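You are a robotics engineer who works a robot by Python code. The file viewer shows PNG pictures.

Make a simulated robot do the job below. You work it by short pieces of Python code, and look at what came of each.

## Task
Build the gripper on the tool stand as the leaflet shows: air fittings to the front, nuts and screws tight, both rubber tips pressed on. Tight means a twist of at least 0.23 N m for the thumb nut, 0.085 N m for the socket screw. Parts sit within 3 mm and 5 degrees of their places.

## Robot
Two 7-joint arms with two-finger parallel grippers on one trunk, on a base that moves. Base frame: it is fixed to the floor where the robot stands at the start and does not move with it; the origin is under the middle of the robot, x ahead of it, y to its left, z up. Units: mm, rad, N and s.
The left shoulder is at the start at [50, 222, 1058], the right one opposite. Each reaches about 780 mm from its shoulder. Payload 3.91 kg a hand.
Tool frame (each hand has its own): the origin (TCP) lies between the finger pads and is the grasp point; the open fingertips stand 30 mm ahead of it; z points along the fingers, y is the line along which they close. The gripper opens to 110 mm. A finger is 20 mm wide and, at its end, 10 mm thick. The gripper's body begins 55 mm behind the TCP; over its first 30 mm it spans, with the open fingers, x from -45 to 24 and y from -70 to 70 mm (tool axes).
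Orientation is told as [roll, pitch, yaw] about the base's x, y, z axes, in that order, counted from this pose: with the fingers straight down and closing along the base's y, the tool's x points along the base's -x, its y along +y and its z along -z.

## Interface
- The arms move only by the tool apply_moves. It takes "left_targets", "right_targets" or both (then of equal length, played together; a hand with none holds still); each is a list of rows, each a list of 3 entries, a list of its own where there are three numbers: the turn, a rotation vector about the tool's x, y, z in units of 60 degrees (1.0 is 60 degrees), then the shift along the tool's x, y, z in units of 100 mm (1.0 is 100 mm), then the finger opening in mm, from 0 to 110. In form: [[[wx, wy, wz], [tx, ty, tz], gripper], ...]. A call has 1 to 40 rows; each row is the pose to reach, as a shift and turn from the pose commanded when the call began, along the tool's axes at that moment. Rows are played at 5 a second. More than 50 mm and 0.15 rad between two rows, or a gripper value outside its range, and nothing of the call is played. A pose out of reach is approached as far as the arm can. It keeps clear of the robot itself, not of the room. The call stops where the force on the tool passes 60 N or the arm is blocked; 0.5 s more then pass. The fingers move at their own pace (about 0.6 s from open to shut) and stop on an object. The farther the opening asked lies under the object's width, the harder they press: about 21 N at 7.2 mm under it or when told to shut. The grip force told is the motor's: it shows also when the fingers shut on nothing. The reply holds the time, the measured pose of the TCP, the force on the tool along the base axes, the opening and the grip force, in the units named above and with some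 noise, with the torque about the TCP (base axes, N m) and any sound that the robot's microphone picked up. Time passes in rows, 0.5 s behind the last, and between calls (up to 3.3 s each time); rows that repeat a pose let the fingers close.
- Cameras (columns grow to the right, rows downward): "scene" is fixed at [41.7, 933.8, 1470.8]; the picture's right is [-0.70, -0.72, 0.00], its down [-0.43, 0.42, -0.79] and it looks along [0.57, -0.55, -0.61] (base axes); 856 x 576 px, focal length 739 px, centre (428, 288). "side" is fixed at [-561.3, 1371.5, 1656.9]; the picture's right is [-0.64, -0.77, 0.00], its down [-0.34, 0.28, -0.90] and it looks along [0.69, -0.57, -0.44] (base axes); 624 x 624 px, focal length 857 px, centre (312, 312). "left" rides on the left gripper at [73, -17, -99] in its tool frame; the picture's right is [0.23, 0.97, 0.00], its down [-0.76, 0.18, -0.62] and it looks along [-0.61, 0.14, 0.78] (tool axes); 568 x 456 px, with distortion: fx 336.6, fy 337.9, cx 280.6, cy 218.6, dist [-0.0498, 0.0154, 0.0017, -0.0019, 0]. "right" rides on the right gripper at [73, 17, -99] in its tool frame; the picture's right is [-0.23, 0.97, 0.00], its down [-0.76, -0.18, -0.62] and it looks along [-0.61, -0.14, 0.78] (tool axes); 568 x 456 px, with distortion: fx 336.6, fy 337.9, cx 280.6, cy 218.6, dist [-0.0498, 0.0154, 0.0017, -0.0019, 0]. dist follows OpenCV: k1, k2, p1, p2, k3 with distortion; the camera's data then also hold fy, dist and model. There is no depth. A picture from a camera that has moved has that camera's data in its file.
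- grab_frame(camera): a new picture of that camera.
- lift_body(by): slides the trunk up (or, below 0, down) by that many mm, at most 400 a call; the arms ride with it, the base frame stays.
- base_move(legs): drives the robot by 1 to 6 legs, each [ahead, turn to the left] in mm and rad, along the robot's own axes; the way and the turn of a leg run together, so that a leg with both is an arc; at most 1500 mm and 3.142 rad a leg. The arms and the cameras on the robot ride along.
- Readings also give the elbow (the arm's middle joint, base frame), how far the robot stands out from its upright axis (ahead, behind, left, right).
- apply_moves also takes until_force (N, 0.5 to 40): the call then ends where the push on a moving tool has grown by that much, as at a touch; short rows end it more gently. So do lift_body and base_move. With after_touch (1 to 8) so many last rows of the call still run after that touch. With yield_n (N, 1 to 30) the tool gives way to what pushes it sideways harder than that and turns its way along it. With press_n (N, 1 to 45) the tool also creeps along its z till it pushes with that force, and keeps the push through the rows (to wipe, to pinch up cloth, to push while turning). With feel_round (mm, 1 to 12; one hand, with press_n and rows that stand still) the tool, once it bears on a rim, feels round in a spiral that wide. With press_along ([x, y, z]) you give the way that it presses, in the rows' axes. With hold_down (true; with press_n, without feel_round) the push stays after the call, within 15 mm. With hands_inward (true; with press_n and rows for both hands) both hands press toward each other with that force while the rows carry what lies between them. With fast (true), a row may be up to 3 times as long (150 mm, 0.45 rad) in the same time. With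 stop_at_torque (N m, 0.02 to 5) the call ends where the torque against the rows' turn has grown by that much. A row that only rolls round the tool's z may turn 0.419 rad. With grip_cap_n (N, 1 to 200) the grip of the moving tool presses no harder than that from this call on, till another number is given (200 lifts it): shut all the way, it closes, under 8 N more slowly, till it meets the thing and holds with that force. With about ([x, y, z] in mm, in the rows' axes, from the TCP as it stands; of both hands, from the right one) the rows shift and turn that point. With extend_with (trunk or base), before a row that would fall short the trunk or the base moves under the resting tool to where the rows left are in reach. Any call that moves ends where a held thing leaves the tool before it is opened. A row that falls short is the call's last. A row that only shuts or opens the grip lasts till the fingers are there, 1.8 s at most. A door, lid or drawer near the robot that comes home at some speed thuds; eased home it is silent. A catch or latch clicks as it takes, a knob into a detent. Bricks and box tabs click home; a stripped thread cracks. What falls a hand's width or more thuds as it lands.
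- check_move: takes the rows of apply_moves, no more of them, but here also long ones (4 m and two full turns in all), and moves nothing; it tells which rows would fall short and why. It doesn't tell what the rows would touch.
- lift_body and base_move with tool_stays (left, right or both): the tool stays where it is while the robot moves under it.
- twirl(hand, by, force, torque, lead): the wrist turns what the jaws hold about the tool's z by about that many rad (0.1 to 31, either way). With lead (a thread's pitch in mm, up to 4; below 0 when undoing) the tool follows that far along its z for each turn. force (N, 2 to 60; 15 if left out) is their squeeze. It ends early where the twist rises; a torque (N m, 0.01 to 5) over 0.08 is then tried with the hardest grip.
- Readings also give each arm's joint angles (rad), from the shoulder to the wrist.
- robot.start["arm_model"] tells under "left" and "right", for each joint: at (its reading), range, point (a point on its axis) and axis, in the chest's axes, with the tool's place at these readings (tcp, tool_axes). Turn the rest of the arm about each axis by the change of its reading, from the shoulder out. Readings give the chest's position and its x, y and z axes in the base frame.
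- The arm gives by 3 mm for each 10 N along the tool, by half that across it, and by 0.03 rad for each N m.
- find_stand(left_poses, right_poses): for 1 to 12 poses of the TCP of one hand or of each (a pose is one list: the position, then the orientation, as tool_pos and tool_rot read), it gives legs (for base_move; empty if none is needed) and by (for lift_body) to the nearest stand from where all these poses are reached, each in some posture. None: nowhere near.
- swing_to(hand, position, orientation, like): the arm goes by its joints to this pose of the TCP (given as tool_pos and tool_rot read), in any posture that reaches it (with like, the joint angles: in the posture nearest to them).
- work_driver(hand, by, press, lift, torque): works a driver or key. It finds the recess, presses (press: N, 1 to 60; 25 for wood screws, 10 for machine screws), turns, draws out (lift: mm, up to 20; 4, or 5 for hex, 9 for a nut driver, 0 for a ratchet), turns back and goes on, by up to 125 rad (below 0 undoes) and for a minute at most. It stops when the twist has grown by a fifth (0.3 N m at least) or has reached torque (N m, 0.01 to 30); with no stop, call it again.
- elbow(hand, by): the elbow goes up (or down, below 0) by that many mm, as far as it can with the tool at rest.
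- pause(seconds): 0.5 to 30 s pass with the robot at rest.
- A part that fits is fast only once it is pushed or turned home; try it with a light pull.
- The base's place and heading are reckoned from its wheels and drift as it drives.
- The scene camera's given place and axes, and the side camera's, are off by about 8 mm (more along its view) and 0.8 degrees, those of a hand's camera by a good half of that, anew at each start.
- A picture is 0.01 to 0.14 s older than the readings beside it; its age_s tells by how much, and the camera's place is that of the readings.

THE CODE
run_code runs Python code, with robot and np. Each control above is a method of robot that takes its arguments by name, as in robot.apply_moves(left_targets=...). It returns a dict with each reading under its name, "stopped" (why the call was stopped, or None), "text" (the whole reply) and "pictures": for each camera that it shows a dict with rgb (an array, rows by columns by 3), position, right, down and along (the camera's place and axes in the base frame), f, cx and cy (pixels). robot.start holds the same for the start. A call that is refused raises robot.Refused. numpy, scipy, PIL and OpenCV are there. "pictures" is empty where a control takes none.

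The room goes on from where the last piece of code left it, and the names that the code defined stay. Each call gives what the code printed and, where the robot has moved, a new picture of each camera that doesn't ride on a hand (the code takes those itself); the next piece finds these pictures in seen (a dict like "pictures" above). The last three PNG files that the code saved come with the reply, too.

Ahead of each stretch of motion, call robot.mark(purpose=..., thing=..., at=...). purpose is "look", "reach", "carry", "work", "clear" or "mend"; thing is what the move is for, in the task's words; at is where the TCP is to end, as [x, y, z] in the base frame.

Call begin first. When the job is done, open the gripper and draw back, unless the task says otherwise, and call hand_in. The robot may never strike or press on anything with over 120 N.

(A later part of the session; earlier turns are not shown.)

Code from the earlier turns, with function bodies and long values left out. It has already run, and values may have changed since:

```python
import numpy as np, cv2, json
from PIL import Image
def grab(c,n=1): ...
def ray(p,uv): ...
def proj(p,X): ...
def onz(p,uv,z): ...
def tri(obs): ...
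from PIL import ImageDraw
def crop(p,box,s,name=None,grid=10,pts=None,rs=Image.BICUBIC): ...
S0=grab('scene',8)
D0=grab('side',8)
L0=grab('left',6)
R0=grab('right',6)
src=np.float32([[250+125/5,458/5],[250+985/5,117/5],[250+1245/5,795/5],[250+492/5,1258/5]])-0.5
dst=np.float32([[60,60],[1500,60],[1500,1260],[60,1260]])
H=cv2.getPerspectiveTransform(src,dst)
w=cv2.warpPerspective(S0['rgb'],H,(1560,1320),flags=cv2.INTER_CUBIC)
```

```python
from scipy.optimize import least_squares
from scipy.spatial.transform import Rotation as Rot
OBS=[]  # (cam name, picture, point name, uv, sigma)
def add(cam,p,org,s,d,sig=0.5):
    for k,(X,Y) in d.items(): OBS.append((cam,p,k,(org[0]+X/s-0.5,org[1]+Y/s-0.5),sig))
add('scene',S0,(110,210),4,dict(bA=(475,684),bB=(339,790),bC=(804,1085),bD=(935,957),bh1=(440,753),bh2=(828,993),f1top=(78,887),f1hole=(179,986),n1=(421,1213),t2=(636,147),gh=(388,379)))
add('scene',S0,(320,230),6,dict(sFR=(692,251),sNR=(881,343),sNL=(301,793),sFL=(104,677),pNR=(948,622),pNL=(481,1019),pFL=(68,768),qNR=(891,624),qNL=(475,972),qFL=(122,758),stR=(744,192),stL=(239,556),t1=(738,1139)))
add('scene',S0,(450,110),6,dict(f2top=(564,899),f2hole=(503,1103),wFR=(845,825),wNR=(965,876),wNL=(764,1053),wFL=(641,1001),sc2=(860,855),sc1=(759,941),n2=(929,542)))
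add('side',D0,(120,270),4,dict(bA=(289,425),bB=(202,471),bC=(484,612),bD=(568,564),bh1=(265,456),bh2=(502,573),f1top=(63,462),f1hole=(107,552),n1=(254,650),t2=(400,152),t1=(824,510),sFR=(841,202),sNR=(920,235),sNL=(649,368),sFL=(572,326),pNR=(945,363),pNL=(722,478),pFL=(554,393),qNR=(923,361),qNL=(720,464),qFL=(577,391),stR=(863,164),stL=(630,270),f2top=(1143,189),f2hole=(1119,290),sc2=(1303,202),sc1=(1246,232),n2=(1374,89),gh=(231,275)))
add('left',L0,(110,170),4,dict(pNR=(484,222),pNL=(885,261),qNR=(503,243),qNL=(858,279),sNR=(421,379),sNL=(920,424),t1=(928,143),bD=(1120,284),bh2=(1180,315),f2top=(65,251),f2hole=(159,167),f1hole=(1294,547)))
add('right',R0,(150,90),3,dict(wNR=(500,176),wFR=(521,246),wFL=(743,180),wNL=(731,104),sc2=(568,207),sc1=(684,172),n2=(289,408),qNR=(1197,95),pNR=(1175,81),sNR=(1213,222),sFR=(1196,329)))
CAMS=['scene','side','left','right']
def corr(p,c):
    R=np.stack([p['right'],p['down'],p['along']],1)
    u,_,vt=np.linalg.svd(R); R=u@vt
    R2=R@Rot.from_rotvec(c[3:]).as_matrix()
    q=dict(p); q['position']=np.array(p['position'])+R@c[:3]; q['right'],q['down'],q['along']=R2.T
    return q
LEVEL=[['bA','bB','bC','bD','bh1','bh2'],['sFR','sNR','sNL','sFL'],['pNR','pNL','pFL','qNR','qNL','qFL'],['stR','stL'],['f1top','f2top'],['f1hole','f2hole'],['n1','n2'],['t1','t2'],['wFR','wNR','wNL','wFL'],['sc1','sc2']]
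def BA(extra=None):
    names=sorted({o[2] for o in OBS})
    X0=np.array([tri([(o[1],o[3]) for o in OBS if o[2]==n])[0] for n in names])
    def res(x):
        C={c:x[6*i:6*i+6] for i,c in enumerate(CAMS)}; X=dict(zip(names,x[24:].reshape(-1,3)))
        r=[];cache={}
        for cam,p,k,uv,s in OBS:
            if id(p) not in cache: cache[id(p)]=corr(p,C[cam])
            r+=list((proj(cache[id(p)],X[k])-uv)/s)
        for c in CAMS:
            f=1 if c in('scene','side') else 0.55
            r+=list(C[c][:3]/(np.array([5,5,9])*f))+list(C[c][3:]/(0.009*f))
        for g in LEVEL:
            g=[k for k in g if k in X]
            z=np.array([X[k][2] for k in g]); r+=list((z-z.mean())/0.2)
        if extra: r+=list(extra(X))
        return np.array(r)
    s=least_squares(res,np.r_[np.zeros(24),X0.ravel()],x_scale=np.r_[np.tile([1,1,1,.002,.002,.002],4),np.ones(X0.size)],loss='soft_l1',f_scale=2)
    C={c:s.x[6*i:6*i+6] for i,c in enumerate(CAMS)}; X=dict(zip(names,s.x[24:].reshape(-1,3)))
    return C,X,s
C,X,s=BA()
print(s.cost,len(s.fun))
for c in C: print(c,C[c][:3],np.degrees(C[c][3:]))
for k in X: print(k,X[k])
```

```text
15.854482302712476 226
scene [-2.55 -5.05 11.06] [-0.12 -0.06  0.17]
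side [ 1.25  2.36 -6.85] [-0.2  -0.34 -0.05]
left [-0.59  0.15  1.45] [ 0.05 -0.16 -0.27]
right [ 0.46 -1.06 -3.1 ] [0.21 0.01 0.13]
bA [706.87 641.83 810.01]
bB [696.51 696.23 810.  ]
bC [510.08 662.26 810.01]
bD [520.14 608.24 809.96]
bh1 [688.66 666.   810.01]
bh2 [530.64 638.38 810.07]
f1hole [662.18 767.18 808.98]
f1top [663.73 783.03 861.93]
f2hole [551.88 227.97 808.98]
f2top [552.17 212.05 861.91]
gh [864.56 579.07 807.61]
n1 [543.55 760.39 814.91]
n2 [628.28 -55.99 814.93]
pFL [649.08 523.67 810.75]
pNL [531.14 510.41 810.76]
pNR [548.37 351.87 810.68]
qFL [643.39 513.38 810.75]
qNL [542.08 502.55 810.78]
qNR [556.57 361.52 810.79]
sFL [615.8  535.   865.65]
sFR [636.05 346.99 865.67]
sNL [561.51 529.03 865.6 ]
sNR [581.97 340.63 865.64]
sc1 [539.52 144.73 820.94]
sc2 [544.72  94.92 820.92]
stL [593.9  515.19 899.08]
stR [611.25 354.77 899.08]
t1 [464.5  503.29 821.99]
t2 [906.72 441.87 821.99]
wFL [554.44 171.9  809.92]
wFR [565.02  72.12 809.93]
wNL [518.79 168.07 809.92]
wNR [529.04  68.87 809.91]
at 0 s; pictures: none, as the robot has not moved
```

```python
S=corr(S0,C['scene']); D=corr(D0,C['side']); Lc=corr(L0,C['left']); Rc=corr(R0,C['right'])
def px(org,s,X,Y): return (org[0]+X/s-0.5,org[1]+Y/s-0.5)
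print('table front',onz(S,(348,575),800),onz(S,(650,272),800),onz(S,(697,224),800),onz(D,(127,543),800),onz(D,(528,312),800), onz(Rc,px((150,90),3,52,178),800))
print('table back',onz(S,(0,318),800),onz(S,(503,153),800))
print('leg',onz(D,(318,488),0),'baseboard',onz(D,(200,545),0),onz(D,(560,337),0))
print('knee',tri([(S,(810,498)),(D,(555,567))]))
a=lambda X,Y:px((110,210),4,X,Y)
b=lambda X,Y:px((320,230),6,X,Y)
c=lambda X,Y:px((450,110),6,X,Y)
d=lambda X,Y:px((120,270),4,X,Y)
for z in(816,818,820): print('pins',z,onz(S,a(496,772),z),onz(S,a(759,933),z))
print('pin',tri([(S,a(759,933)),(D,d(462,539)),(Lc,px((110,170),4,1166,370))]),tri([(S,a(496,772)),(D,d(301,460)),(Lc,px((110,170),4,1101,529))]))
print('flange',[onz(S,a(*q),808) for q in[(350,428),(468,378),(146,181),(388,379),(358,343),(285,347),(402,302)]])
print('flange bottom',onz(S,a(350,442),800))
for z in (840,845,850): print('bodytop',z,[onz(S,a(*q),z) for q in[(268,260),(381,213),(176,155)]])
for z in (855,860,865): print('jaw',z,[onz(S,a(*q),z) for q in[(308,191),(227,99),(288,218),(357,188),(245,165),(312,143),(178,90),(243,68)]])
print('key block',tri([(S,c(243,514)),(D,d(1033,48))]),tri([(S,c(228,463)),(D,d(1029,35))]))
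print('stud base',onz(S,b(745,331),865.6),onz(S,b(251,698),865.6))
crop(D0,(340,220,420,310),10,'a.png',10)
crop(S0,(135,215,240,330),11,'b.png',10)
crop(D0,(125,280,200,355),14,'c.png',10)
```

```text
table front [399.37 701.19 800.  ] [468.04  50.12 800.  ] [ 487.46 -123.65  800.  ] [366.52 965.97 800.  ] [ 480.73 -112.34  800.  ] [ 489.   -124.57  800.  ]
table back [1051.82  800.13  800.  ] [883.99 -86.68 800.  ]
leg [1087.05    5.3     0.  ] baseboard [1099.31  428.42   -0.  ] [ 1225.13 -1411.57     0.  ]
knee (array([150.33,  96.62, 487.06]), [80.1, 80.1])
pins 816 [664.17 660.55 816.  ] [557.53 641.49 816.  ]
pins 818 [662.29 661.36 818.  ] [555.98 642.36 818.  ]
pins 820 [660.41 662.18 820.  ] [554.43 643.24 820.  ]
pin (array([555.32, 642.59, 818.29]), [0.3, 0.2, 0.5]) (array([661.97, 661.49, 817.66]), [0.5, 0.6, 1.1])
flange [array([849.4 , 603.31, 808.  ]), array([844.67, 558.62, 808.  ]), array([1039.71,  581.46,  808.  ]), array([864.24, 579.33, 808.  ]), array([890.31, 576.06, 808.  ]), array([906.8 , 596.18, 808.  ]), array([900.73, 551.59, 808.  ])]
flange bottom [852.2  603.41 800.  ]
bodytop 840 [array([915.2 , 590.86, 840.  ]), array([912.36, 546.68, 840.  ]), array([999.75, 581.92, 840.  ])]
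bodytop 845 [array([908.33, 593.54, 845.  ]), array([905.51, 549.71, 845.  ]), array([992.21, 584.67, 845.  ])]
bodytop 850 [array([901.45, 596.22, 850.  ]), array([898.66, 552.74, 850.  ]), array([984.66, 587.42, 850.  ])]
jaw 855 [array([922.41, 567.37, 855.  ]), array([998.05, 558.2 , 855.  ]), array([912.4 , 581.05, 855.  ]), array([911.65, 553.76, 855.  ]), array([953.42, 575.32, 855.  ]), array([949.03, 550.49, 855.  ]), array([1016.77,  568.37,  855.  ]), array([1013.44,  543.08,  855.  ])]
jaw 860 [array([915.31, 570.31, 860.  ]), array([990.34, 561.21, 860.  ]), array([905.38, 583.88, 860.  ]), array([904.64, 556.8 , 860.  ]), array([946.07, 578.19, 860.  ]), array([941.72, 553.56, 860.  ]), array([1008.9 ,  571.29,  860.  ]), array([1005.6 ,  546.21,  860.  ])]
jaw 865 [array([908.21, 573.24, 865.  ]), array([982.62, 564.22, 865.  ]), array([898.37, 586.7 , 865.  ]), array([897.63, 559.85, 865.  ]), array([938.72, 581.06, 865.  ]), array([934.4 , 556.64, 865.  ]), array([1001.03,  574.22,  865.  ]), array([997.76, 549.35, 865.  ])]
key block (array([733.31, 121.98, 854.65]), [1.0, 1.0]) (array([766.73,  91.88, 843.89]), [0.3, 0.3])
stud base [606.13 359.21 865.6 ] [589.79 518.   865.6 ]
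at 0 s; pictures: a.png, b.png, c.png
```

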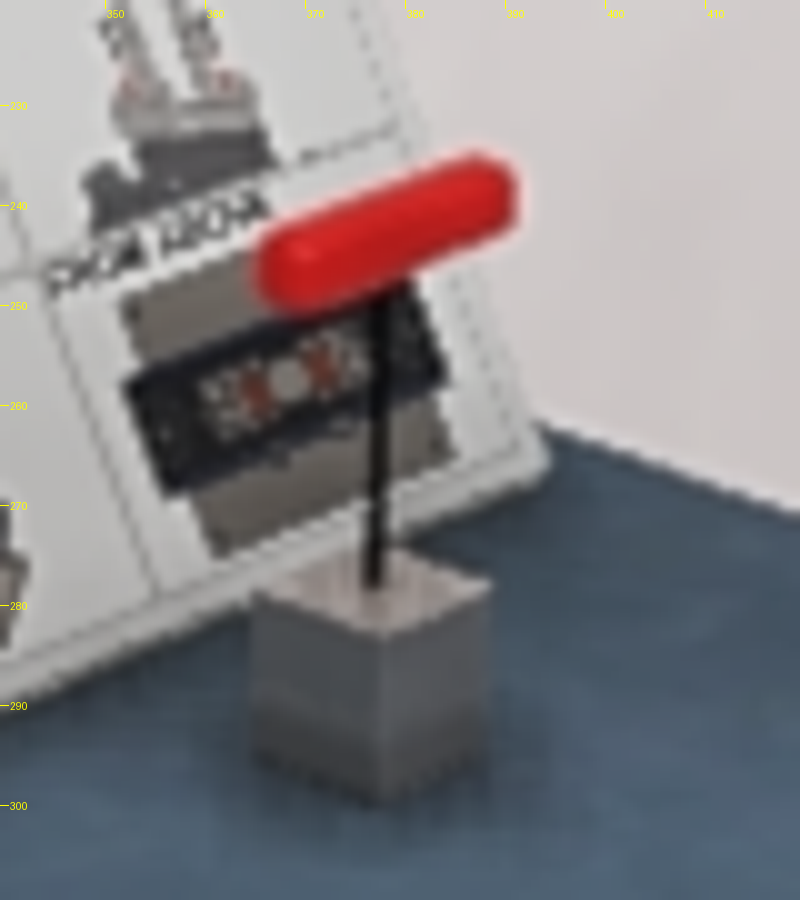

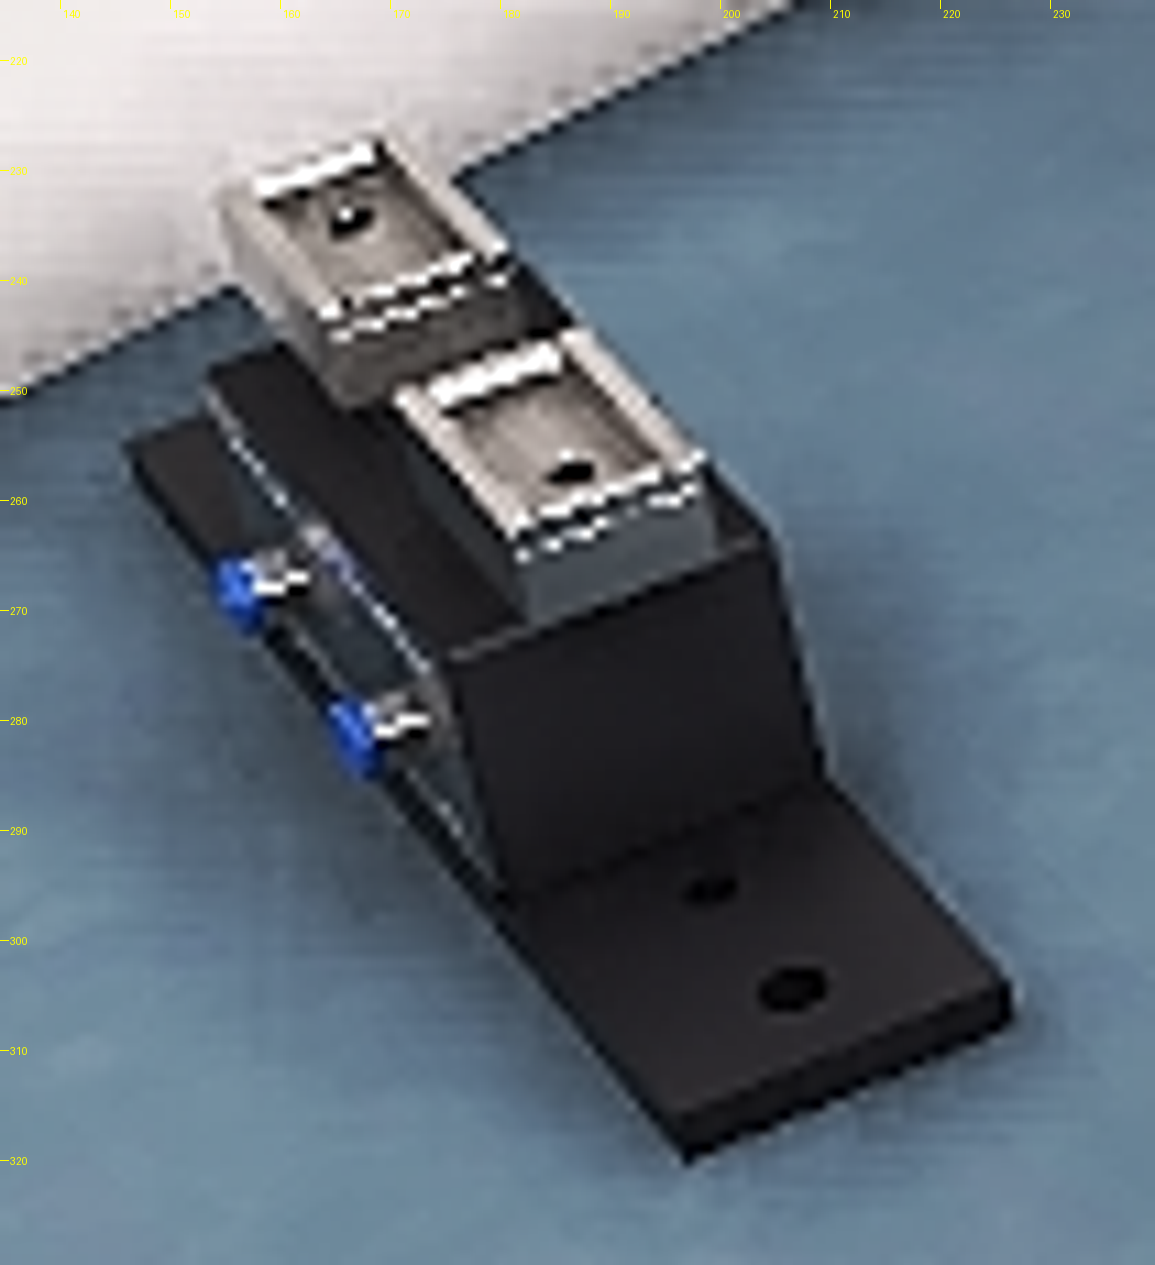

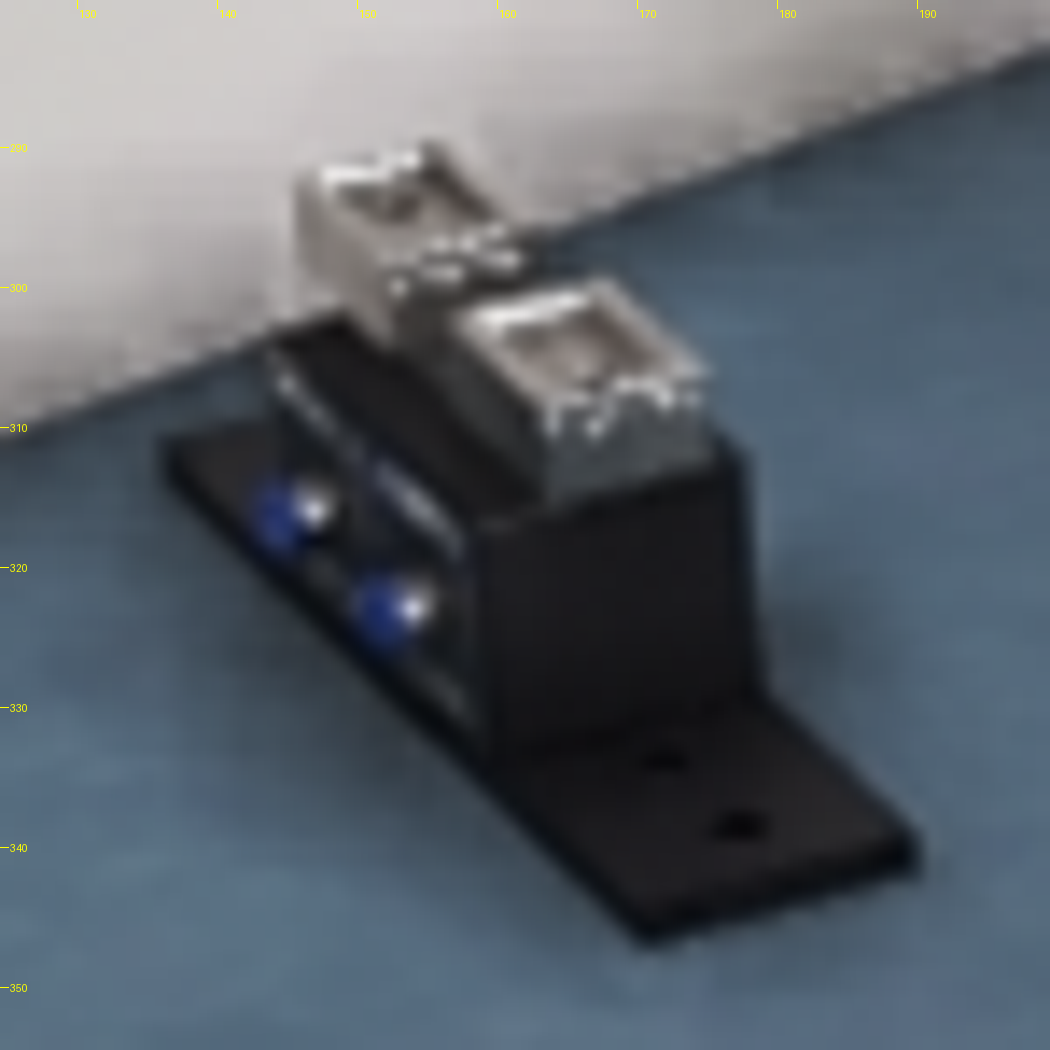

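```python
print('key block base',onz(S,c(238,646),800),onz(S,c(124,598),800),onz(S,c(319,592),800))
for z in (838,840,842): print(z,[onz(S,c(*q),z) for q in[(243,514),(129,467),(325,460),(228,463)]])
rad=np.radians
def fs(**k):
    try:
        r=robot.find_stand(**k); print({a:b for a,b in r.items() if a not in('pictures',)} if isinstance(r,dict) else r)
    except Exception as e: print('ERR',e)
body=[944,570,862,0,0,rad(-6.5)]
fs(left_poses=[body])
fs(left_poses=[[609,652,832,0,0,rad(10)],[598,438,900,0,0,rad(96)],[598,438,900,0,0,rad(-84)],[543,760,832,0,0,0],[663,783,860,0,0,0],[464,503,835,0,0,0]],right_poses=[[628,-56,832,0,0,0],[552,212,860,0,0,0],[766,92,950,0,0,0],[598,438,1060,0,0,rad(96)]])
fs(left_poses=[body,[609,652,832,0,0,rad(10)],[598,438,900,0,0,rad(96)],[543,760,832,0,0,0],[663,783,860,0,0,0],[464,503,835,0,0,0],[907,442,835,0,0,0]],right_poses=[[628,-56,832,0,0,0],[552,212,860,0,0,0],[766,92,950,0,0,0],[598,438,1060,0,0,rad(96)]])
crop(S0,(600,0,856,320),4,'a.png',20)
crop(D0,(400,70,624,624),2,'b.png',20)
```

```text
key block base [745.61 107.68 800.  ] [785.97 111.69 800.  ] [748.8   69.28 800.  ]
838 [array([751.52, 101.7 , 838.  ]), array([791.79, 105.16, 838.  ]), array([755.35,  62.56, 838.  ]), array([773.58,  83.47, 838.  ])]
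840 [array([749.3 , 104.32, 840.  ]), array([789.44, 107.77, 840.  ]), array([753.12,  65.3 , 840.  ]), array([771.29,  86.15, 840.  ])]
842 [array([747.08, 106.94, 842.  ]), array([787.09, 110.38, 842.  ]), array([750.88,  68.05, 842.  ]), array([769.  ,  88.83, 842.  ])]
{'stopped': None, 'text': 'legs: [[0.0, 1.107], [503.1, 0.0], [0.0, -2.154]]\nby: 0.0', 'legs': [[0.0, 1.107], [503.1, 0.0], [0.0, -2.154]], 'by': 0.0}
{'stopped': None, 'text': 'legs: [[0.0, 1.03], [437.3, 0.0], [0.0, -1.03]]\nby: 100.0', 'legs': [[0.0, 1.03], [437.3, 0.0], [0.0, -1.03]], 'by': 100.0}
{'stopped': None, 'text': 'legs: None\nby: None', 'legs': None, 'by': None}
at 0 s; pictures: scene, side, a.png, b.png
```

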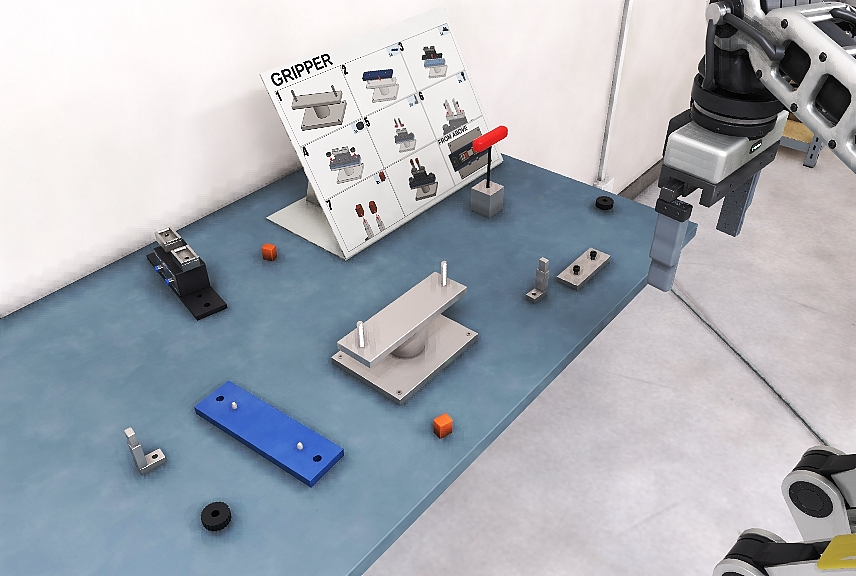

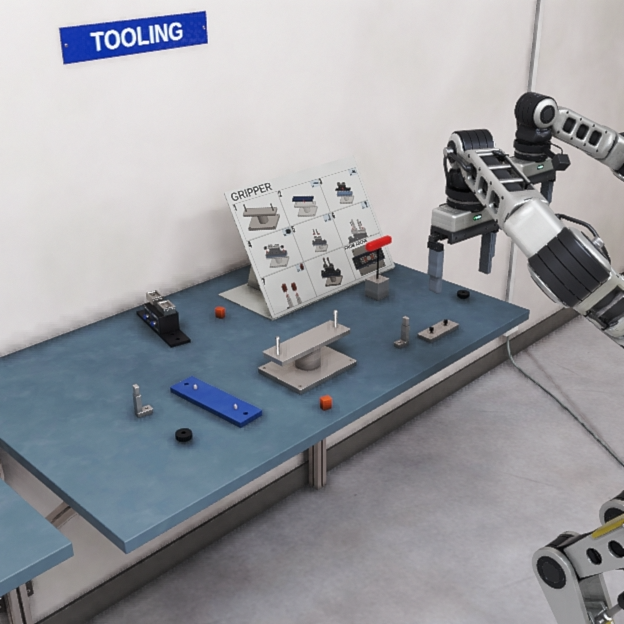

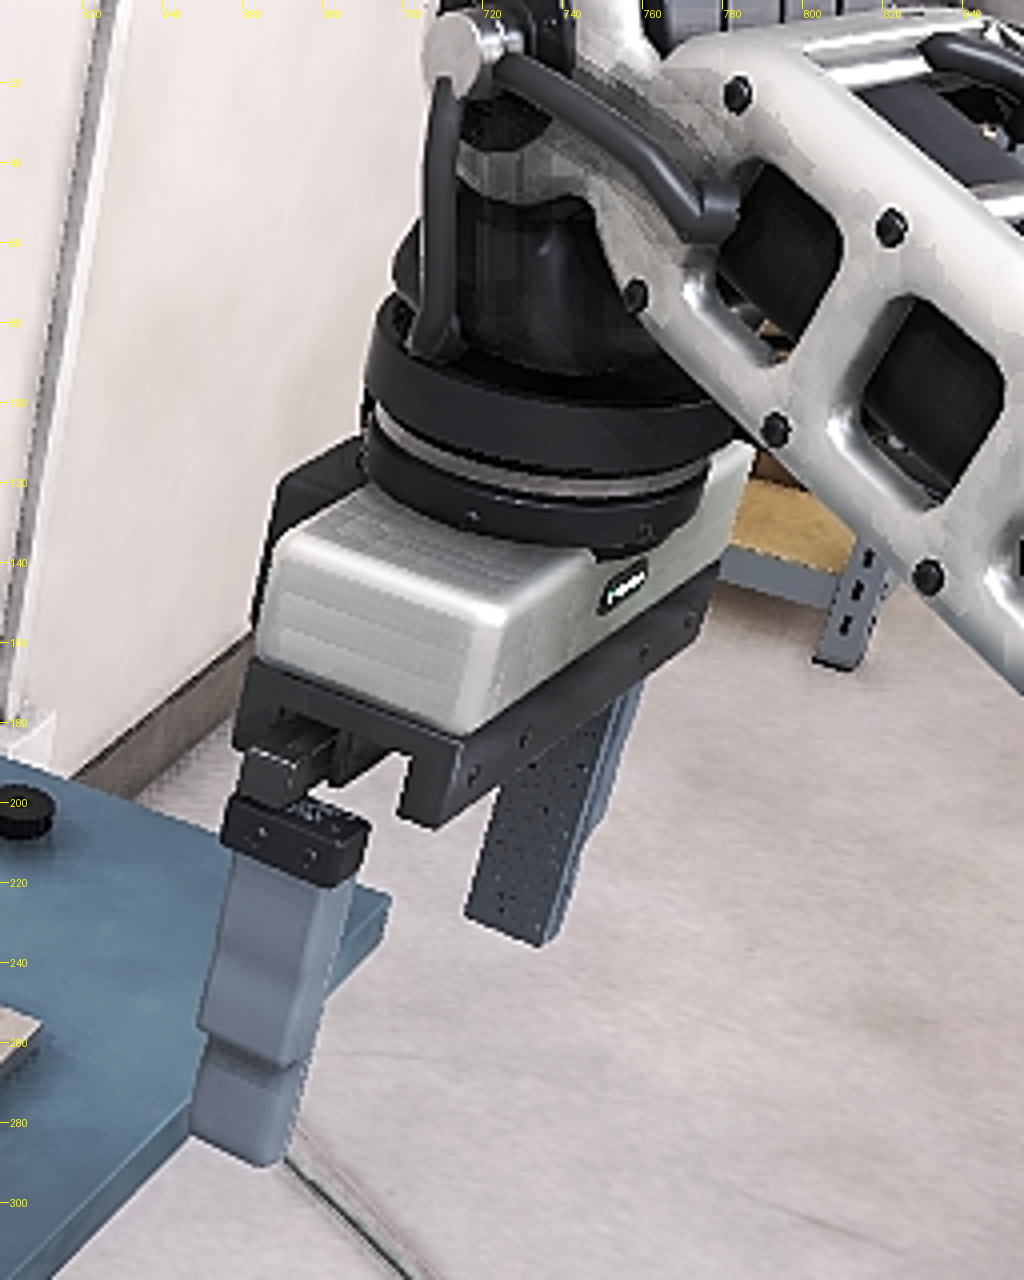

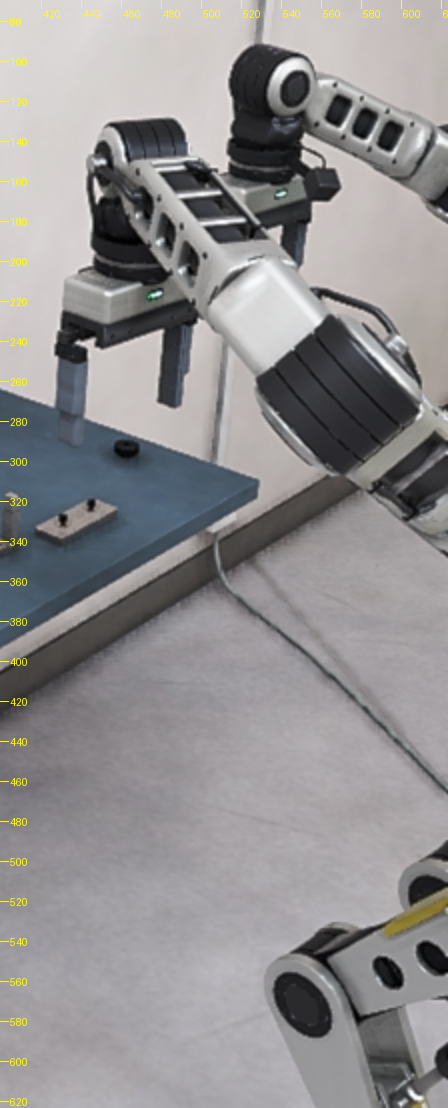

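```python
print('knee',tri([(S,(810,498)),(D,(617,515))]))
RD=np.diag([-1.,1,-1])
def Rof(rpy): return Rot.from_euler('xyz',rpy).as_matrix()@RD
def rpyof(R): return Rot.from_matrix(R@RD).as_euler('xyz')
def Ryaw(deg): return Rof([0,0,rad(deg)])
ST=dict(robot.start)
def pose(h,r=None):
    r=r or ST
    return np.array(r[h+'_tool_pos'],float),Rof(r[h+'_tool_rot'])
def row(p0,R0,p,R,g):
    return [list(map(float,Rot.from_matrix(R0.T@R).as_rotvec()/(np.pi/3))),list(map(float,R0.T@(np.array(p,float)-p0)/100)),float(g)]
p0,R0_=pose('left')
for dist in (540,555,565,572,578,585):
    r=robot.check_move(left_targets=[row(p0,R0_,[50+dist,222,862],Ryaw(15),80)])
    print(dist,r['text'])
AM=robot.start['arm_model']
def fk(h,q):
    m=AM[h]; R=np.eye(3); t=np.zeros(3); pts=[]
    for i in range(7):
        a=np.array(m['axis'][i]); a=a/np.linalg.norm(a); pt=np.array(m['point'][i])
        pts.append(R@pt+t)
        Ri=Rot.from_rotvec(a*(q[i]-m['at'][i])).as_matrix()
        t=t+R@(pt-Ri@pt); R=R@Ri
    return R@np.array(m['tcp'])+t, R@np.array(m['tool_axes']).T, pts
print(fk('left',AM['left']['at'])[:2])
q=np.array(AM['left']['at']);q[3]=0.035
pp=fk('left',q)[2];print(np.linalg.norm(pp[5]-pp[1]))
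```

```text
knee (array([153.91, -51.37, 454.23]), [4.3, 4.3])
540 left hand would fall short: row 1 (row 1: joint 1, 2 at its end (1 is at the shoulder); short by 64.0 mm and 0.052 rad; another posture of the arm reaches the last pose; with extend_with the robot looks for a place from which the rows are in reach)
555 left hand would fall short: row 1 (row 1: joint 1, 2 at its end (1 is at the shoulder); short by 78.0 mm and 0.052 rad; another posture of the arm reaches the last pose; with extend_with the robot looks for a place from which the rows are in reach)
565 left hand would fall short: row 1 (row 1: joint 1, 2 at its end (1 is at the shoulder); short by 87.0 mm and 0.052 rad; another posture of the arm reaches the last pose; with extend_with the robot looks for a place from which the rows are in reach)
572 left hand would fall short: row 1 (row 1: joint 1, 2 at its end (1 is at the shoulder); short by 94.0 mm and 0.052 rad; another posture of the arm reaches the last pose; with extend_with the robot looks for a place from which the rows are in reach)
578 left hand would fall short: row 1 (row 1: joint 1, 2 at its end (1 is at the shoulder); short by 100.0 mm and 0.052 rad; another posture of the arm reaches the last pose; with extend_with the robot looks for a place from which the rows are in reach)
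585 left hand would fall short: row 1 (row 1: joint 1, 2 at its end (1 is at the shoulder); short by 106.0 mm and 0.052 rad; another posture of the arm reaches the last pose; with extend_with the robot looks for a place from which the rows are in reach)
(array([275.6, 372.7,  57.2]), array([[-1., -0.,  0.],
       [-0.,  1.,  0.],
       [-0.,  0., -1.]]))
586.1564243954746
at 0 s; pictures: scene, side
```

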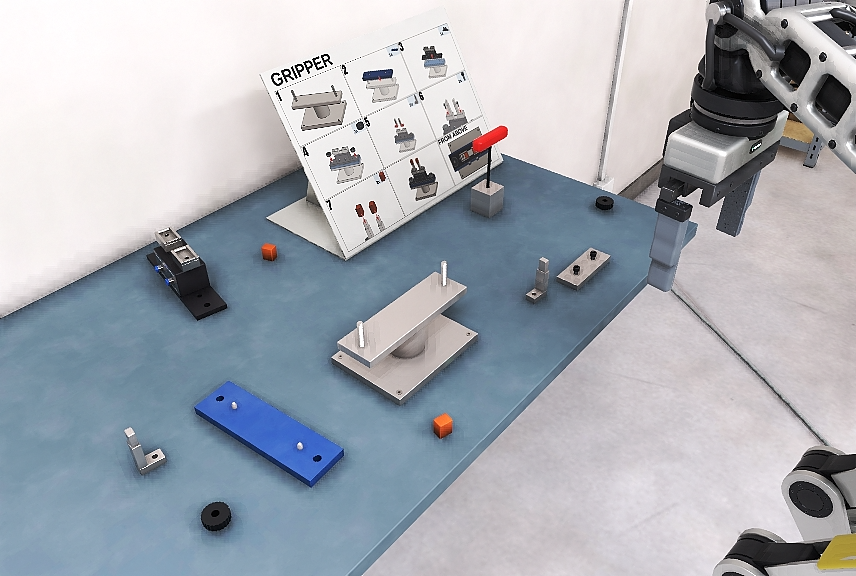

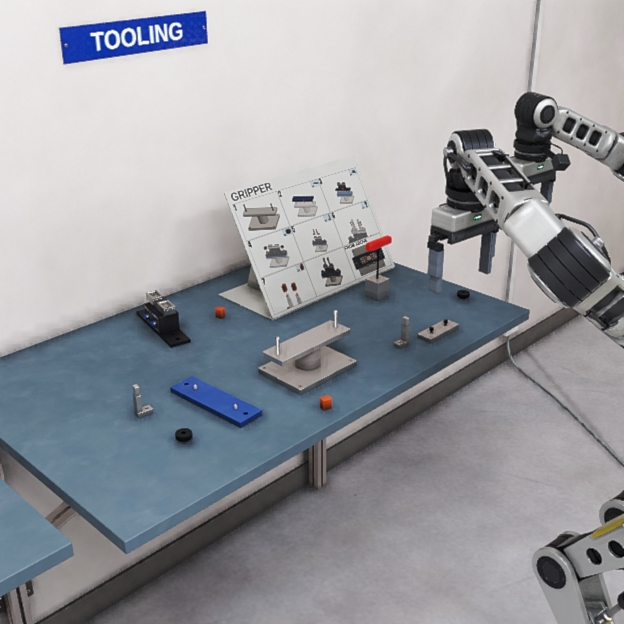

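```python
nrm=np.array([0.9943,0.106]); e0=np.array([399.4,701.2])
def standof(r,x=0,y=0,th=0):
    for a,t in r['legs']:
        x+=a*np.cos(th+t/2)*np.sinc(t/2/np.pi); y+=a*np.sin(th+t/2)*np.sinc(t/2/np.pi); th+=t
    return x,y,th
for y0 in (-75,75,225,375):
  for xx in (800,850,890,920):
    r=robot.find_stand(left_poses=[[xx,y0+222,900,0,0,0]],right_poses=[[xx,y0-222,900,0,0,0]])
    if r['legs'] is None: print(y0,xx,None); continue
    x,y,th=standof(r); print(y0,xx,round(x),round(y),round(th,2),'clear',round((e0-[x,y])@nrm),r['by'])
# analytic IK by swivel
def zero_model(h):
    p,R,pts=fk(h,np.zeros(7)); m=AM[h]; Rr=np.eye(3); ax=[]
    for i in range(7):
        a=np.array(m['axis'][i]);a/=np.linalg.norm(a); ax.append(Rr@a); Rr=Rr@Rot.from_rotvec(a*(0-m['at'][i])).as_matrix()
    return p,R,np.array(pts),np.array(ax)
for h in('left','right'):
    z=zero_model(h); print(h);[print(v) for v in z]
```

```text
-75 800 300 0 0.0 clear 173 0.0
-75 850 450 -375 0.0 clear 64 0.0
-75 890 525 -375 0.0 clear -11 0.0
-75 920 525 -375 0.0 clear -11 0.0
75 800 300 0 0.0 clear 173 0.0
75 850 675 -301 0.0 clear -168 100.0
75 890 675 -301 0.0 clear -168 0.0
75 920 675 -301 0.0 clear -168 0.0
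225 800 300 150 0.0 clear 157 0.0
225 850 300 225 0.0 clear 149 0.0
225 890 300 225 0.0 clear 149 0.0
225 920 None
375 800 300 300 0.0 clear 141 0.0
375 850 300 375 0.0 clear 133 0.0
375 890 300 375 0.0 clear 133 0.0
375 920 None
left
[  50.06  222.2  -775.55]
[[-1.  0. -0.]
 [ 0.  1. -0.]
 [ 0. -0. -1.]]
[[  50.    157.8     0.  ]
 [  50.    222.2     0.  ]
 [  49.96  222.19  -89.35]
 [  70.05  222.2  -297.62]
 [  50.04  222.19 -389.76]
 [  50.03  222.19 -585.55]
 [  50.04  222.14 -640.55]]
[[ 0. -1.  0.]
 [ 1.  0.  0.]
 [-0.  0.  1.]
 [-0. -1. -0.]
 [-0. -0.  1.]
 [-0. -1.  0.]
 [ 0.  0.  1.]]
right
[  50.   -222.27 -775.52]
[[-1.  0. -0.]
 [ 0.  1. -0.]
 [ 0. -0. -1.]]
[[  50.   -157.8     0.  ]
 [  50.   -222.2     0.  ]
 [  49.98 -222.25  -89.31]
 [  70.04 -222.29 -297.58]
 [  50.01 -222.26 -389.66]
 [  50.02 -222.28 -585.52]
 [  50.02 -222.28 -640.52]]
[[ 0. -1.  0.]
 [-1.  0.  0.]
 [-0.  0. -1.]
 [ 0. -1. -0.]
 [-0. -0. -1.]
 [-0. -1.  0.]
 [-0. -0. -1.]]
at 0 s; pictures: scene, side
```

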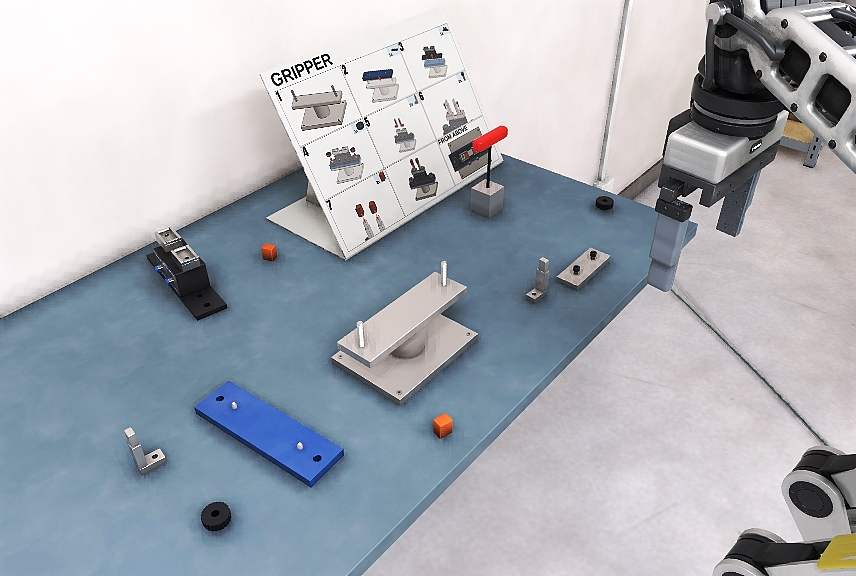

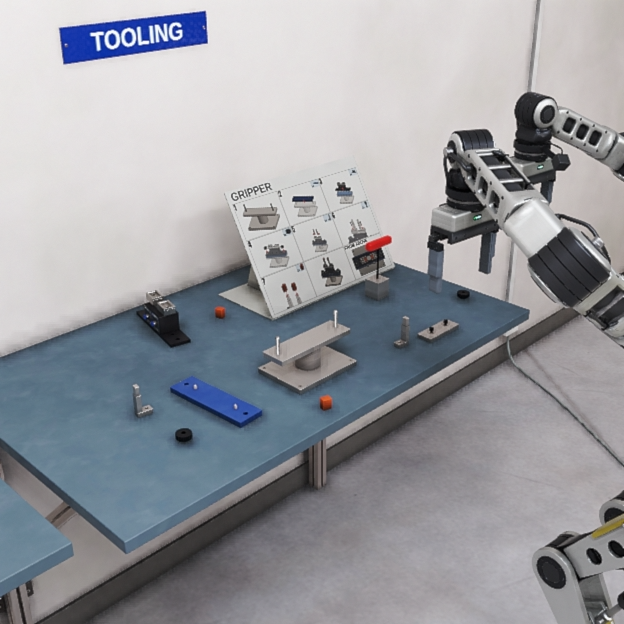

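```python
def rx(a): c_,s_=np.cos(a),np.sin(a); return np.array([[1,0,0],[0,c_,-s_],[0,s_,c_]])
def ry(a): c_,s_=np.cos(a),np.sin(a); return np.array([[c_,0,s_],[0,1,0],[-s_,0,c_]])
def rz(a): c_,s_=np.cos(a),np.sin(a); return np.array([[c_,-s_,0],[s_,c_,0],[0,0,1]])
RNG=np.array(AM['left']['range']); MY=np.diag([1.,-1,1])
wrap=lambda a:(a+np.pi)%(2*np.pi)-np.pi
EL=np.array([20,0,-297.6]); FA=np.array([-20,0,-287.9])
q4s=np.linspace(0.14,2.6,400); ds=np.array([np.linalg.norm(EL+ry(-a)@FA) for a in q4s])
def iks(h,p,R,stand,zc,n=24):
    x,y,th=stand; Rb=rz(th)
    pl=Rb.T@(np.array(p,float)-[x,y,zc]); Rl=Rb.T@R@RD
    if h=='right': pl=MY@pl; Rl=MY@Rl@MY
    W=pl+Rl@[0,0,190.]-[50,222.2,0]; dd=np.linalg.norm(W)
    if dd>ds[0] or dd<ds[-1]: return []
    q4=np.interp(-dd,-ds,q4s); v=EL+ry(-q4)@FA; out=[]
    for q3 in np.linspace(-2.5,2.5,n):
        w=rz(q3)@v; r_=np.hypot(w[1],w[2])
        if abs(W[1])>r_: continue
        ph=np.arctan2(w[2],w[1])
        for sg in(1,-1):
            q2=wrap(sg*np.arccos(W[1]/r_)-ph)
            w2=rx(q2)@w; q1=wrap(np.arctan2(W[2],W[0])-np.arctan2(w2[2],w2[0]))
            R3=ry(-q1)@rx(q2)@rz(q3); M=(R3@ry(-q4)).T@Rl
            b_=np.arccos(np.clip(M[2,2],-1,1)); a_=np.arctan2(M[1,2],M[0,2]); c_=np.arctan2(M[2,1],-M[2,0])
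            for q5,q6,q7 in((a_,-b_,c_),(wrap(a_+np.pi),b_,wrap(c_+np.pi))):
                q=np.array([q1,q2,q3,q4,q5,q6,q7]); mg=np.minimum(q-RNG[:,0],RNG[:,1]-q)
                e=R3@EL+[50,222.2,0]
                if h=='right': e=MY@e
                out.append((mg.min(),q,Rb@e+[x,y,zc]))
    return out
o=iks('left',[275.6,372.7,1115.1],Ryaw(0),(0,0,0),1057.9,200)
print(min(o,key=lambda t:np.abs(t[1]-AM['left']['at']).sum()))
o=iks('right',[400.5,49,1105.9],Ryaw(0),(0,0,0),1057.9,200)
print(min(o,key=lambda t:np.abs(t[1]-AM['right']['at']).sum()))
def best(h,p,yaw,stand,zc,n=24):
    o=[t for t in iks(h,p,Ryaw(yaw) if np.isscalar(yaw) else yaw,stand,zc,n) if t[1][1]<1.45 and t[1][5]<0 and t[2][2]>930]
    return max(o,key=lambda t:t[0]) if o else (-9,None,None)
tasks=[('left',(609,652,832),10),('left',(598,438,950),96),('left',(598,438,897),96),('left',(944,570,865),-6.5),('left',(944,570,960),-6.5),('left',(598,438,990),96),
('left',(543,760,833),0),('left',(590,518,940),96),('left',(590,518,940),6),('left',(663,783,860),-5),('left',(596,460,990),6),('left',(907,442,833),0),
('right',(628,-56,833),0),('right',(606,359,940),96),('right',(552,212,860),0),('right',(540,145,845),6),('right',(769,89,960),96),('right',(769,89,1020),96),('right',(595,476,1100),96),('right',(602,400,1100),96),('right',(464,503,833),30)]
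for st in [(280,380,-0.2),(270,380,-0.3),(260,360,-0.4),(285,420,-0.15),(270,420,-0.25)]:
  for zc in (1100,1160,1220):
    print(st,zc,round((e0-st[:2])@nrm),np.array([best(h,p,yw,st,zc)[0] for h,p,yw in tasks]))
```

```text
(np.float64(0.18762323147842674), array([ 0.32,  2.15,  0.19,  1.93,  2.3 , -1.82,  0.41]), array([  16.96,  469.51, 1221.33]))
(np.float64(0.0014478131963167051), array([ 1.93, -0.01, -1.22,  1.22,  1.82, -2.01,  1.35]), array([ 325.43, -199.66, 1170.12]))
(280, 380, -0.2) 1100 153 [0.07 0.18 0.18 0.54 0.47 0.17 0.13 0.01 0.04 0.38 0.19 0.66 0.69 0.52
 0.22 0.17 0.5  0.5  0.16 0.41 0.03]
(280, 380, -0.2) 1160 153 [0.23 0.18 0.23 0.39 0.53 0.18 0.22 0.01 0.04 0.39 0.14 0.58 0.76 0.5
 0.29 0.25 0.6  0.5  0.16 0.41 0.09]
(280, 380, -0.2) 1220 153 [ 0.37  0.24  0.28 -9.    0.5   0.2   0.36  0.08  0.1   0.35  0.15 -9.
  0.88  0.5   0.4   0.37  0.69  0.6   0.15  0.4   0.14]
(270, 380, -0.3) 1100 163 [ 0.11  0.15  0.14  0.6   0.49  0.18  0.13 -0.01 -0.01  0.5   0.14  0.67
  0.7   0.42  0.35  0.29  0.5   0.49  0.04  0.29 -0.03]
(270, 380, -0.3) 1160 163 [ 0.21  0.14  0.18  0.58  0.54  0.14  0.22 -0.01 -0.01  0.49  0.09  0.72
  0.72  0.42  0.41  0.36  0.59  0.5   0.05  0.3   0.03]
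(270, 380, -0.3) 1220 163 [0.34 0.18 0.26 0.29 0.65 0.15 0.3  0.05 0.05 0.45 0.1  0.49 0.84 0.42
 0.51 0.48 0.68 0.59 0.04 0.29 0.07]
(260, 360, -0.4) 1100 175 [ 0.13  0.06  0.05  0.61  0.5   0.1   0.2  -0.09 -0.06  0.57  0.06  0.69
  0.7   0.24  0.49  0.42  0.47  0.4  -0.16  0.1  -0.16]
(260, 360, -0.4) 1160 175 [ 0.22  0.05  0.09  0.69  0.54  0.05  0.29 -0.08 -0.06  0.58  0.01  0.72
  0.72  0.24  0.55  0.49  0.48  0.47 -0.14  0.11 -0.1 ]
(260, 360, -0.4) 1220 175 [ 0.27  0.1   0.18  0.49  0.66  0.06  0.42 -0.   -0.    0.53  0.02  0.7
  0.8   0.24  0.65  0.6   0.48  0.48 -0.15  0.11 -0.05]
(285, 420, -0.15) 1100 144 [0.13 0.23 0.22 0.37 0.36 0.22 0.04 0.12 0.12 0.41 0.3  0.46 0.69 0.51
 0.14 0.12 0.5  0.48 0.35 0.46 0.18]
(285, 420, -0.15) 1160 144 [ 0.22  0.22  0.26 -9.    0.41  0.23  0.14  0.12  0.12  0.42  0.26 -9.
  0.79  0.51  0.21  0.21  0.59  0.5   0.35  0.56  0.18]
(285, 420, -0.15) 1220 144 [ 0.36  0.27  0.28 -9.    0.3   0.24  0.28  0.17  0.17  0.61  0.26 -9.
  0.93  0.55  0.32  0.33  0.69  0.59  0.34  0.55  0.25]
(270, 420, -0.25) 1100 158 [0.11 0.24 0.23 0.51 0.47 0.23 0.04 0.09 0.09 0.36 0.26 0.6  0.7  0.57
 0.28 0.26 0.5  0.48 0.23 0.45 0.13]
(270, 420, -0.25) 1160 158 [0.21 0.24 0.28 0.34 0.53 0.24 0.14 0.09 0.09 0.36 0.22 0.41 0.75 0.57
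 0.35 0.34 0.58 0.5  0.24 0.48 0.18]
(270, 420, -0.25) 1220 158 [ 0.34  0.28  0.29 -9.    0.46  0.25  0.27  0.14  0.14  0.3   0.22 -9.
  0.87  0.57  0.45  0.45  0.68  0.58  0.23  0.48  0.23]
at 0 s; pictures: none, as the robot has not moved
```

```python
print('leaf BL',onz(S,(346,260),800),'BR',onz(S,(503,160),800),'foot',onz(S,(266,217),800))
print('TL',tri([(S,(260,73)),(D,(224.5,191.5))]),'TR',tri([(S,(444,6)),(D,(354,160))]))
for z in (935,940,945,950,955): print('handle',z,onz(S,c(180,178),z),onz(S,c(318,105),z),onz(S,c(243,148),z))
tasks=[('left',(609,652,832),10),('left',(598,438,950),96),('left',(944,570,865),-6.5),('left',(598,438,990),96),
('left',(543,760,833),0),('left',(590,518,940),60),('left',(663,783,860),-5),('left',(596,460,990),6),('left',(907,442,833),0),
('right',(628,-56,833),0),('right',(606,359,940),96),('right',(552,212,860),0),('right',(540,145,845),6),('right',(769,89,1020),96),('right',(595,476,1100),96),('right',(602,400,1100),96),('right',(464,503,833),30)]
for cl in (150,170):
 for y in (420,460,500):
  for th in (-0.15,-0.25,-0.35,-0.45):
    x=e0[0]-(cl-(e0[1]-y)*nrm[1])/nrm[0]; st=(x,y,th)
    m=np.array([max(best(h,p,yw,st,zc,30)[0] for zc in ((1100,) if p[0]>900 else (1230,))) for h,p,yw in tasks])
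    print(cl,round(x),y,th,m.min().round(2),' '.join('%.2f'%v for v in m))
```

```text
leaf BL [818.47 360.88 800.  ] BR [864.9  -64.78 800.  ] foot [1012.29  377.47  800.  ]
TL (array([ 957.41,  381.31, 1068.33]), [0.4, 0.4]) TR (array([1041.88,  -77.8 , 1042.21]), [5.5, 5.5])
handle 935 [774.02 108.8  935.  ] [777.65  48.61 935.  ] [774.28  83.28 935.  ]
handle 940 [767.24 116.48 940.  ] [770.84  56.85 940.  ] [767.51  91.2  940.  ]
handle 945 [760.47 124.16 945.  ] [764.04  65.09 945.  ] [760.74  99.11 945.  ]
handle 950 [753.7  131.84 950.  ] [757.23  73.33 950.  ] [753.96 107.03 950.  ]
handle 955 [746.93 139.51 955.  ] [750.42  81.58 955.  ] [747.19 114.95 955.  ]
150 279 420 -0.15 -9.0 0.41 0.26 -9.00 0.22 0.32 0.21 0.65 0.29 0.33 0.93 0.58 0.37 0.38 0.58 0.34 0.56 0.27
150 279 420 -0.25 0.13 0.35 0.30 0.59 0.26 0.27 0.13 0.49 0.20 0.64 0.90 0.59 0.44 0.45 0.58 0.23 0.48 0.24
150 279 420 -0.35 0.05 0.29 0.22 0.60 0.18 0.26 0.05 0.41 0.12 0.66 0.86 0.48 0.52 0.53 0.58 0.13 0.37 0.19
150 279 420 -0.45 -0.02 0.25 0.14 0.61 0.09 0.27 -0.02 0.42 0.04 0.67 0.83 0.39 0.61 0.61 0.54 0.03 0.27 0.14
150 274 460 -0.15 -9.0 0.42 0.25 -9.00 0.23 0.28 0.29 0.61 0.40 -9.00 0.93 0.53 0.38 0.42 0.58 0.47 0.55 0.40
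150 274 460 -0.25 0.21 0.35 0.34 0.49 0.31 0.24 0.21 0.55 0.32 0.44 0.90 0.62 0.46 0.50 0.58 0.36 0.58 0.34
150 274 460 -0.35 0.13 0.29 0.33 0.60 0.30 0.21 0.13 0.28 0.23 0.65 0.87 0.60 0.54 0.58 0.58 0.26 0.50 0.28
150 274 460 -0.45 0.06 0.25 0.25 0.61 0.21 0.20 0.06 0.40 0.15 0.67 0.84 0.49 0.63 0.66 0.53 0.16 0.39 0.23
150 270 500 -0.15 -9.0 0.45 0.24 -9.00 0.22 0.25 0.25 0.58 0.53 -9.00 0.93 0.50 0.42 0.49 0.58 0.58 0.49 0.47
150 270 500 -0.25 -9.0 0.38 0.32 -9.00 0.30 0.20 0.24 0.51 0.44 -9.00 0.90 0.59 0.49 0.56 0.58 0.49 0.58 0.43
150 270 500 -0.35 0.17 0.32 0.40 0.59 0.37 0.17 0.17 0.46 0.36 0.48 0.82 0.67 0.58 0.64 0.58 0.39 0.60 0.41
150 270 500 -0.45 0.15 0.26 0.38 0.60 0.34 0.15 0.15 0.41 0.27 0.65 0.61 0.59 0.67 0.73 0.34 0.28 0.51 0.34
170 258 420 -0.15 -9.0 0.47 0.17 -9.00 0.14 0.37 0.27 0.73 0.35 -9.00 0.93 0.66 0.43 0.44 0.58 0.33 0.56 0.30
170 258 420 -0.25 0.19 0.41 0.25 0.19 0.21 0.34 0.19 0.67 0.27 0.42 0.89 0.57 0.52 0.52 0.58 0.22 0.47 0.23
170 258 420 -0.35 0.11 0.35 0.28 0.59 0.24 0.31 0.11 0.52 0.18 0.65 0.85 0.48 0.60 0.60 0.58 0.11 0.36 0.17
170 258 420 -0.45 0.01 0.31 0.19 0.60 0.15 0.30 0.04 0.44 0.10 0.67 0.83 0.37 0.69 0.69 0.42 0.01 0.24 0.12
170 254 460 -0.15 -9.0 0.48 0.17 -9.00 0.15 0.33 0.35 0.68 0.47 -9.00 0.93 0.61 0.45 0.49 0.58 0.46 0.63 0.40
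170 254 460 -0.25 -9.0 0.41 0.26 -9.00 0.23 0.29 0.27 0.62 0.38 -9.00 0.89 0.67 0.53 0.56 0.58 0.35 0.57 0.33
170 254 460 -0.35 0.19 0.35 0.33 0.52 0.30 0.25 0.19 0.57 0.29 0.51 0.86 0.57 0.62 0.65 0.58 0.24 0.48 0.29
170 254 460 -0.45 0.11 0.30 0.30 0.60 0.26 0.24 0.11 0.41 0.20 0.65 0.74 0.48 0.71 0.74 0.20 0.13 0.36 0.24
170 250 500 -0.15 -9.0 0.52 0.16 -9.00 0.15 0.30 0.31 0.66 0.59 -9.00 0.93 0.58 0.48 0.55 0.58 0.57 0.57 0.48
170 250 500 -0.25 -9.0 0.44 0.24 -9.00 0.23 0.25 0.27 0.59 0.50 -9.00 0.85 0.67 0.57 0.63 0.58 0.48 0.64 0.46
170 250 500 -0.35 -9.0 0.38 0.32 0.24 0.30 0.22 0.23 0.53 0.41 -9.00 0.67 0.68 0.65 0.72 0.43 0.37 0.57 0.39
170 250 500 -0.45 -9.0 0.32 0.40 0.59 0.37 0.19 0.21 0.31 0.32 0.55 0.35 0.56 0.75 0.76 -9.00 0.26 0.48 0.32
at 0 s; pictures: none, as the robot has not moved
```

```python
for (x,y,th) in [(300,375,-0.524),(300,300,-0.524),(300,225,-0.524),(300,150,-0.524),(300,75,-0.524),(300,450,-0.524),(300,450,0)]:
  for z in (900,1100):
    Rb=rz(th); l=Rb@[50+555,222,0]+[x,y,z]; r_=Rb@[50+555,-222,0]+[x,y,z]
    r=robot.find_stand(left_poses=[list(map(float,l))+[0,0,th]],right_poses=[list(map(float,r_))+[0,0,th]])
    if r['legs'] is None: print((x,y,th,z),None); continue
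    xx,yy,tt=standof(r); print((x,y,th,z),round(xx),round(yy),round(tt,2),'clear',round((e0-[xx,yy])@nrm),r['by'])
```

```text
(300, 375, -0.524, 900) 300 0 -0.26 clear 173 0.0
(300, 375, -0.524, 1100) 300 0 -0.26 clear 173 100.0
(300, 300, -0.524, 900) 450 -300 -0.26 clear 56 0.0
(300, 300, -0.524, 1100) 750 -300 0.0 clear -243 -100.0
(300, 225, -0.524, 900) 525 -375 0.0 clear -11 0.0
(300, 225, -0.524, 1100) 525 -375 0.0 clear -11 100.0
(300, 150, -0.524, 900) 525 -375 0.0 clear -11 0.0
(300, 150, -0.524, 1100) 450 -300 -0.26 clear 56 0.0
(300, 75, -0.524, 900) 375 -300 -0.26 clear 131 0.0
(300, 75, -0.524, 1100) 450 -375 0.0 clear 64 100.0
(300, 450, -0.524, 900) 300 0 -0.26 clear 173 0.0
(300, 450, -0.524, 1100) None
(300, 450, 0, 900) None
(300, 450, 0, 1100) None
at 0 s; pictures: scene, side
```

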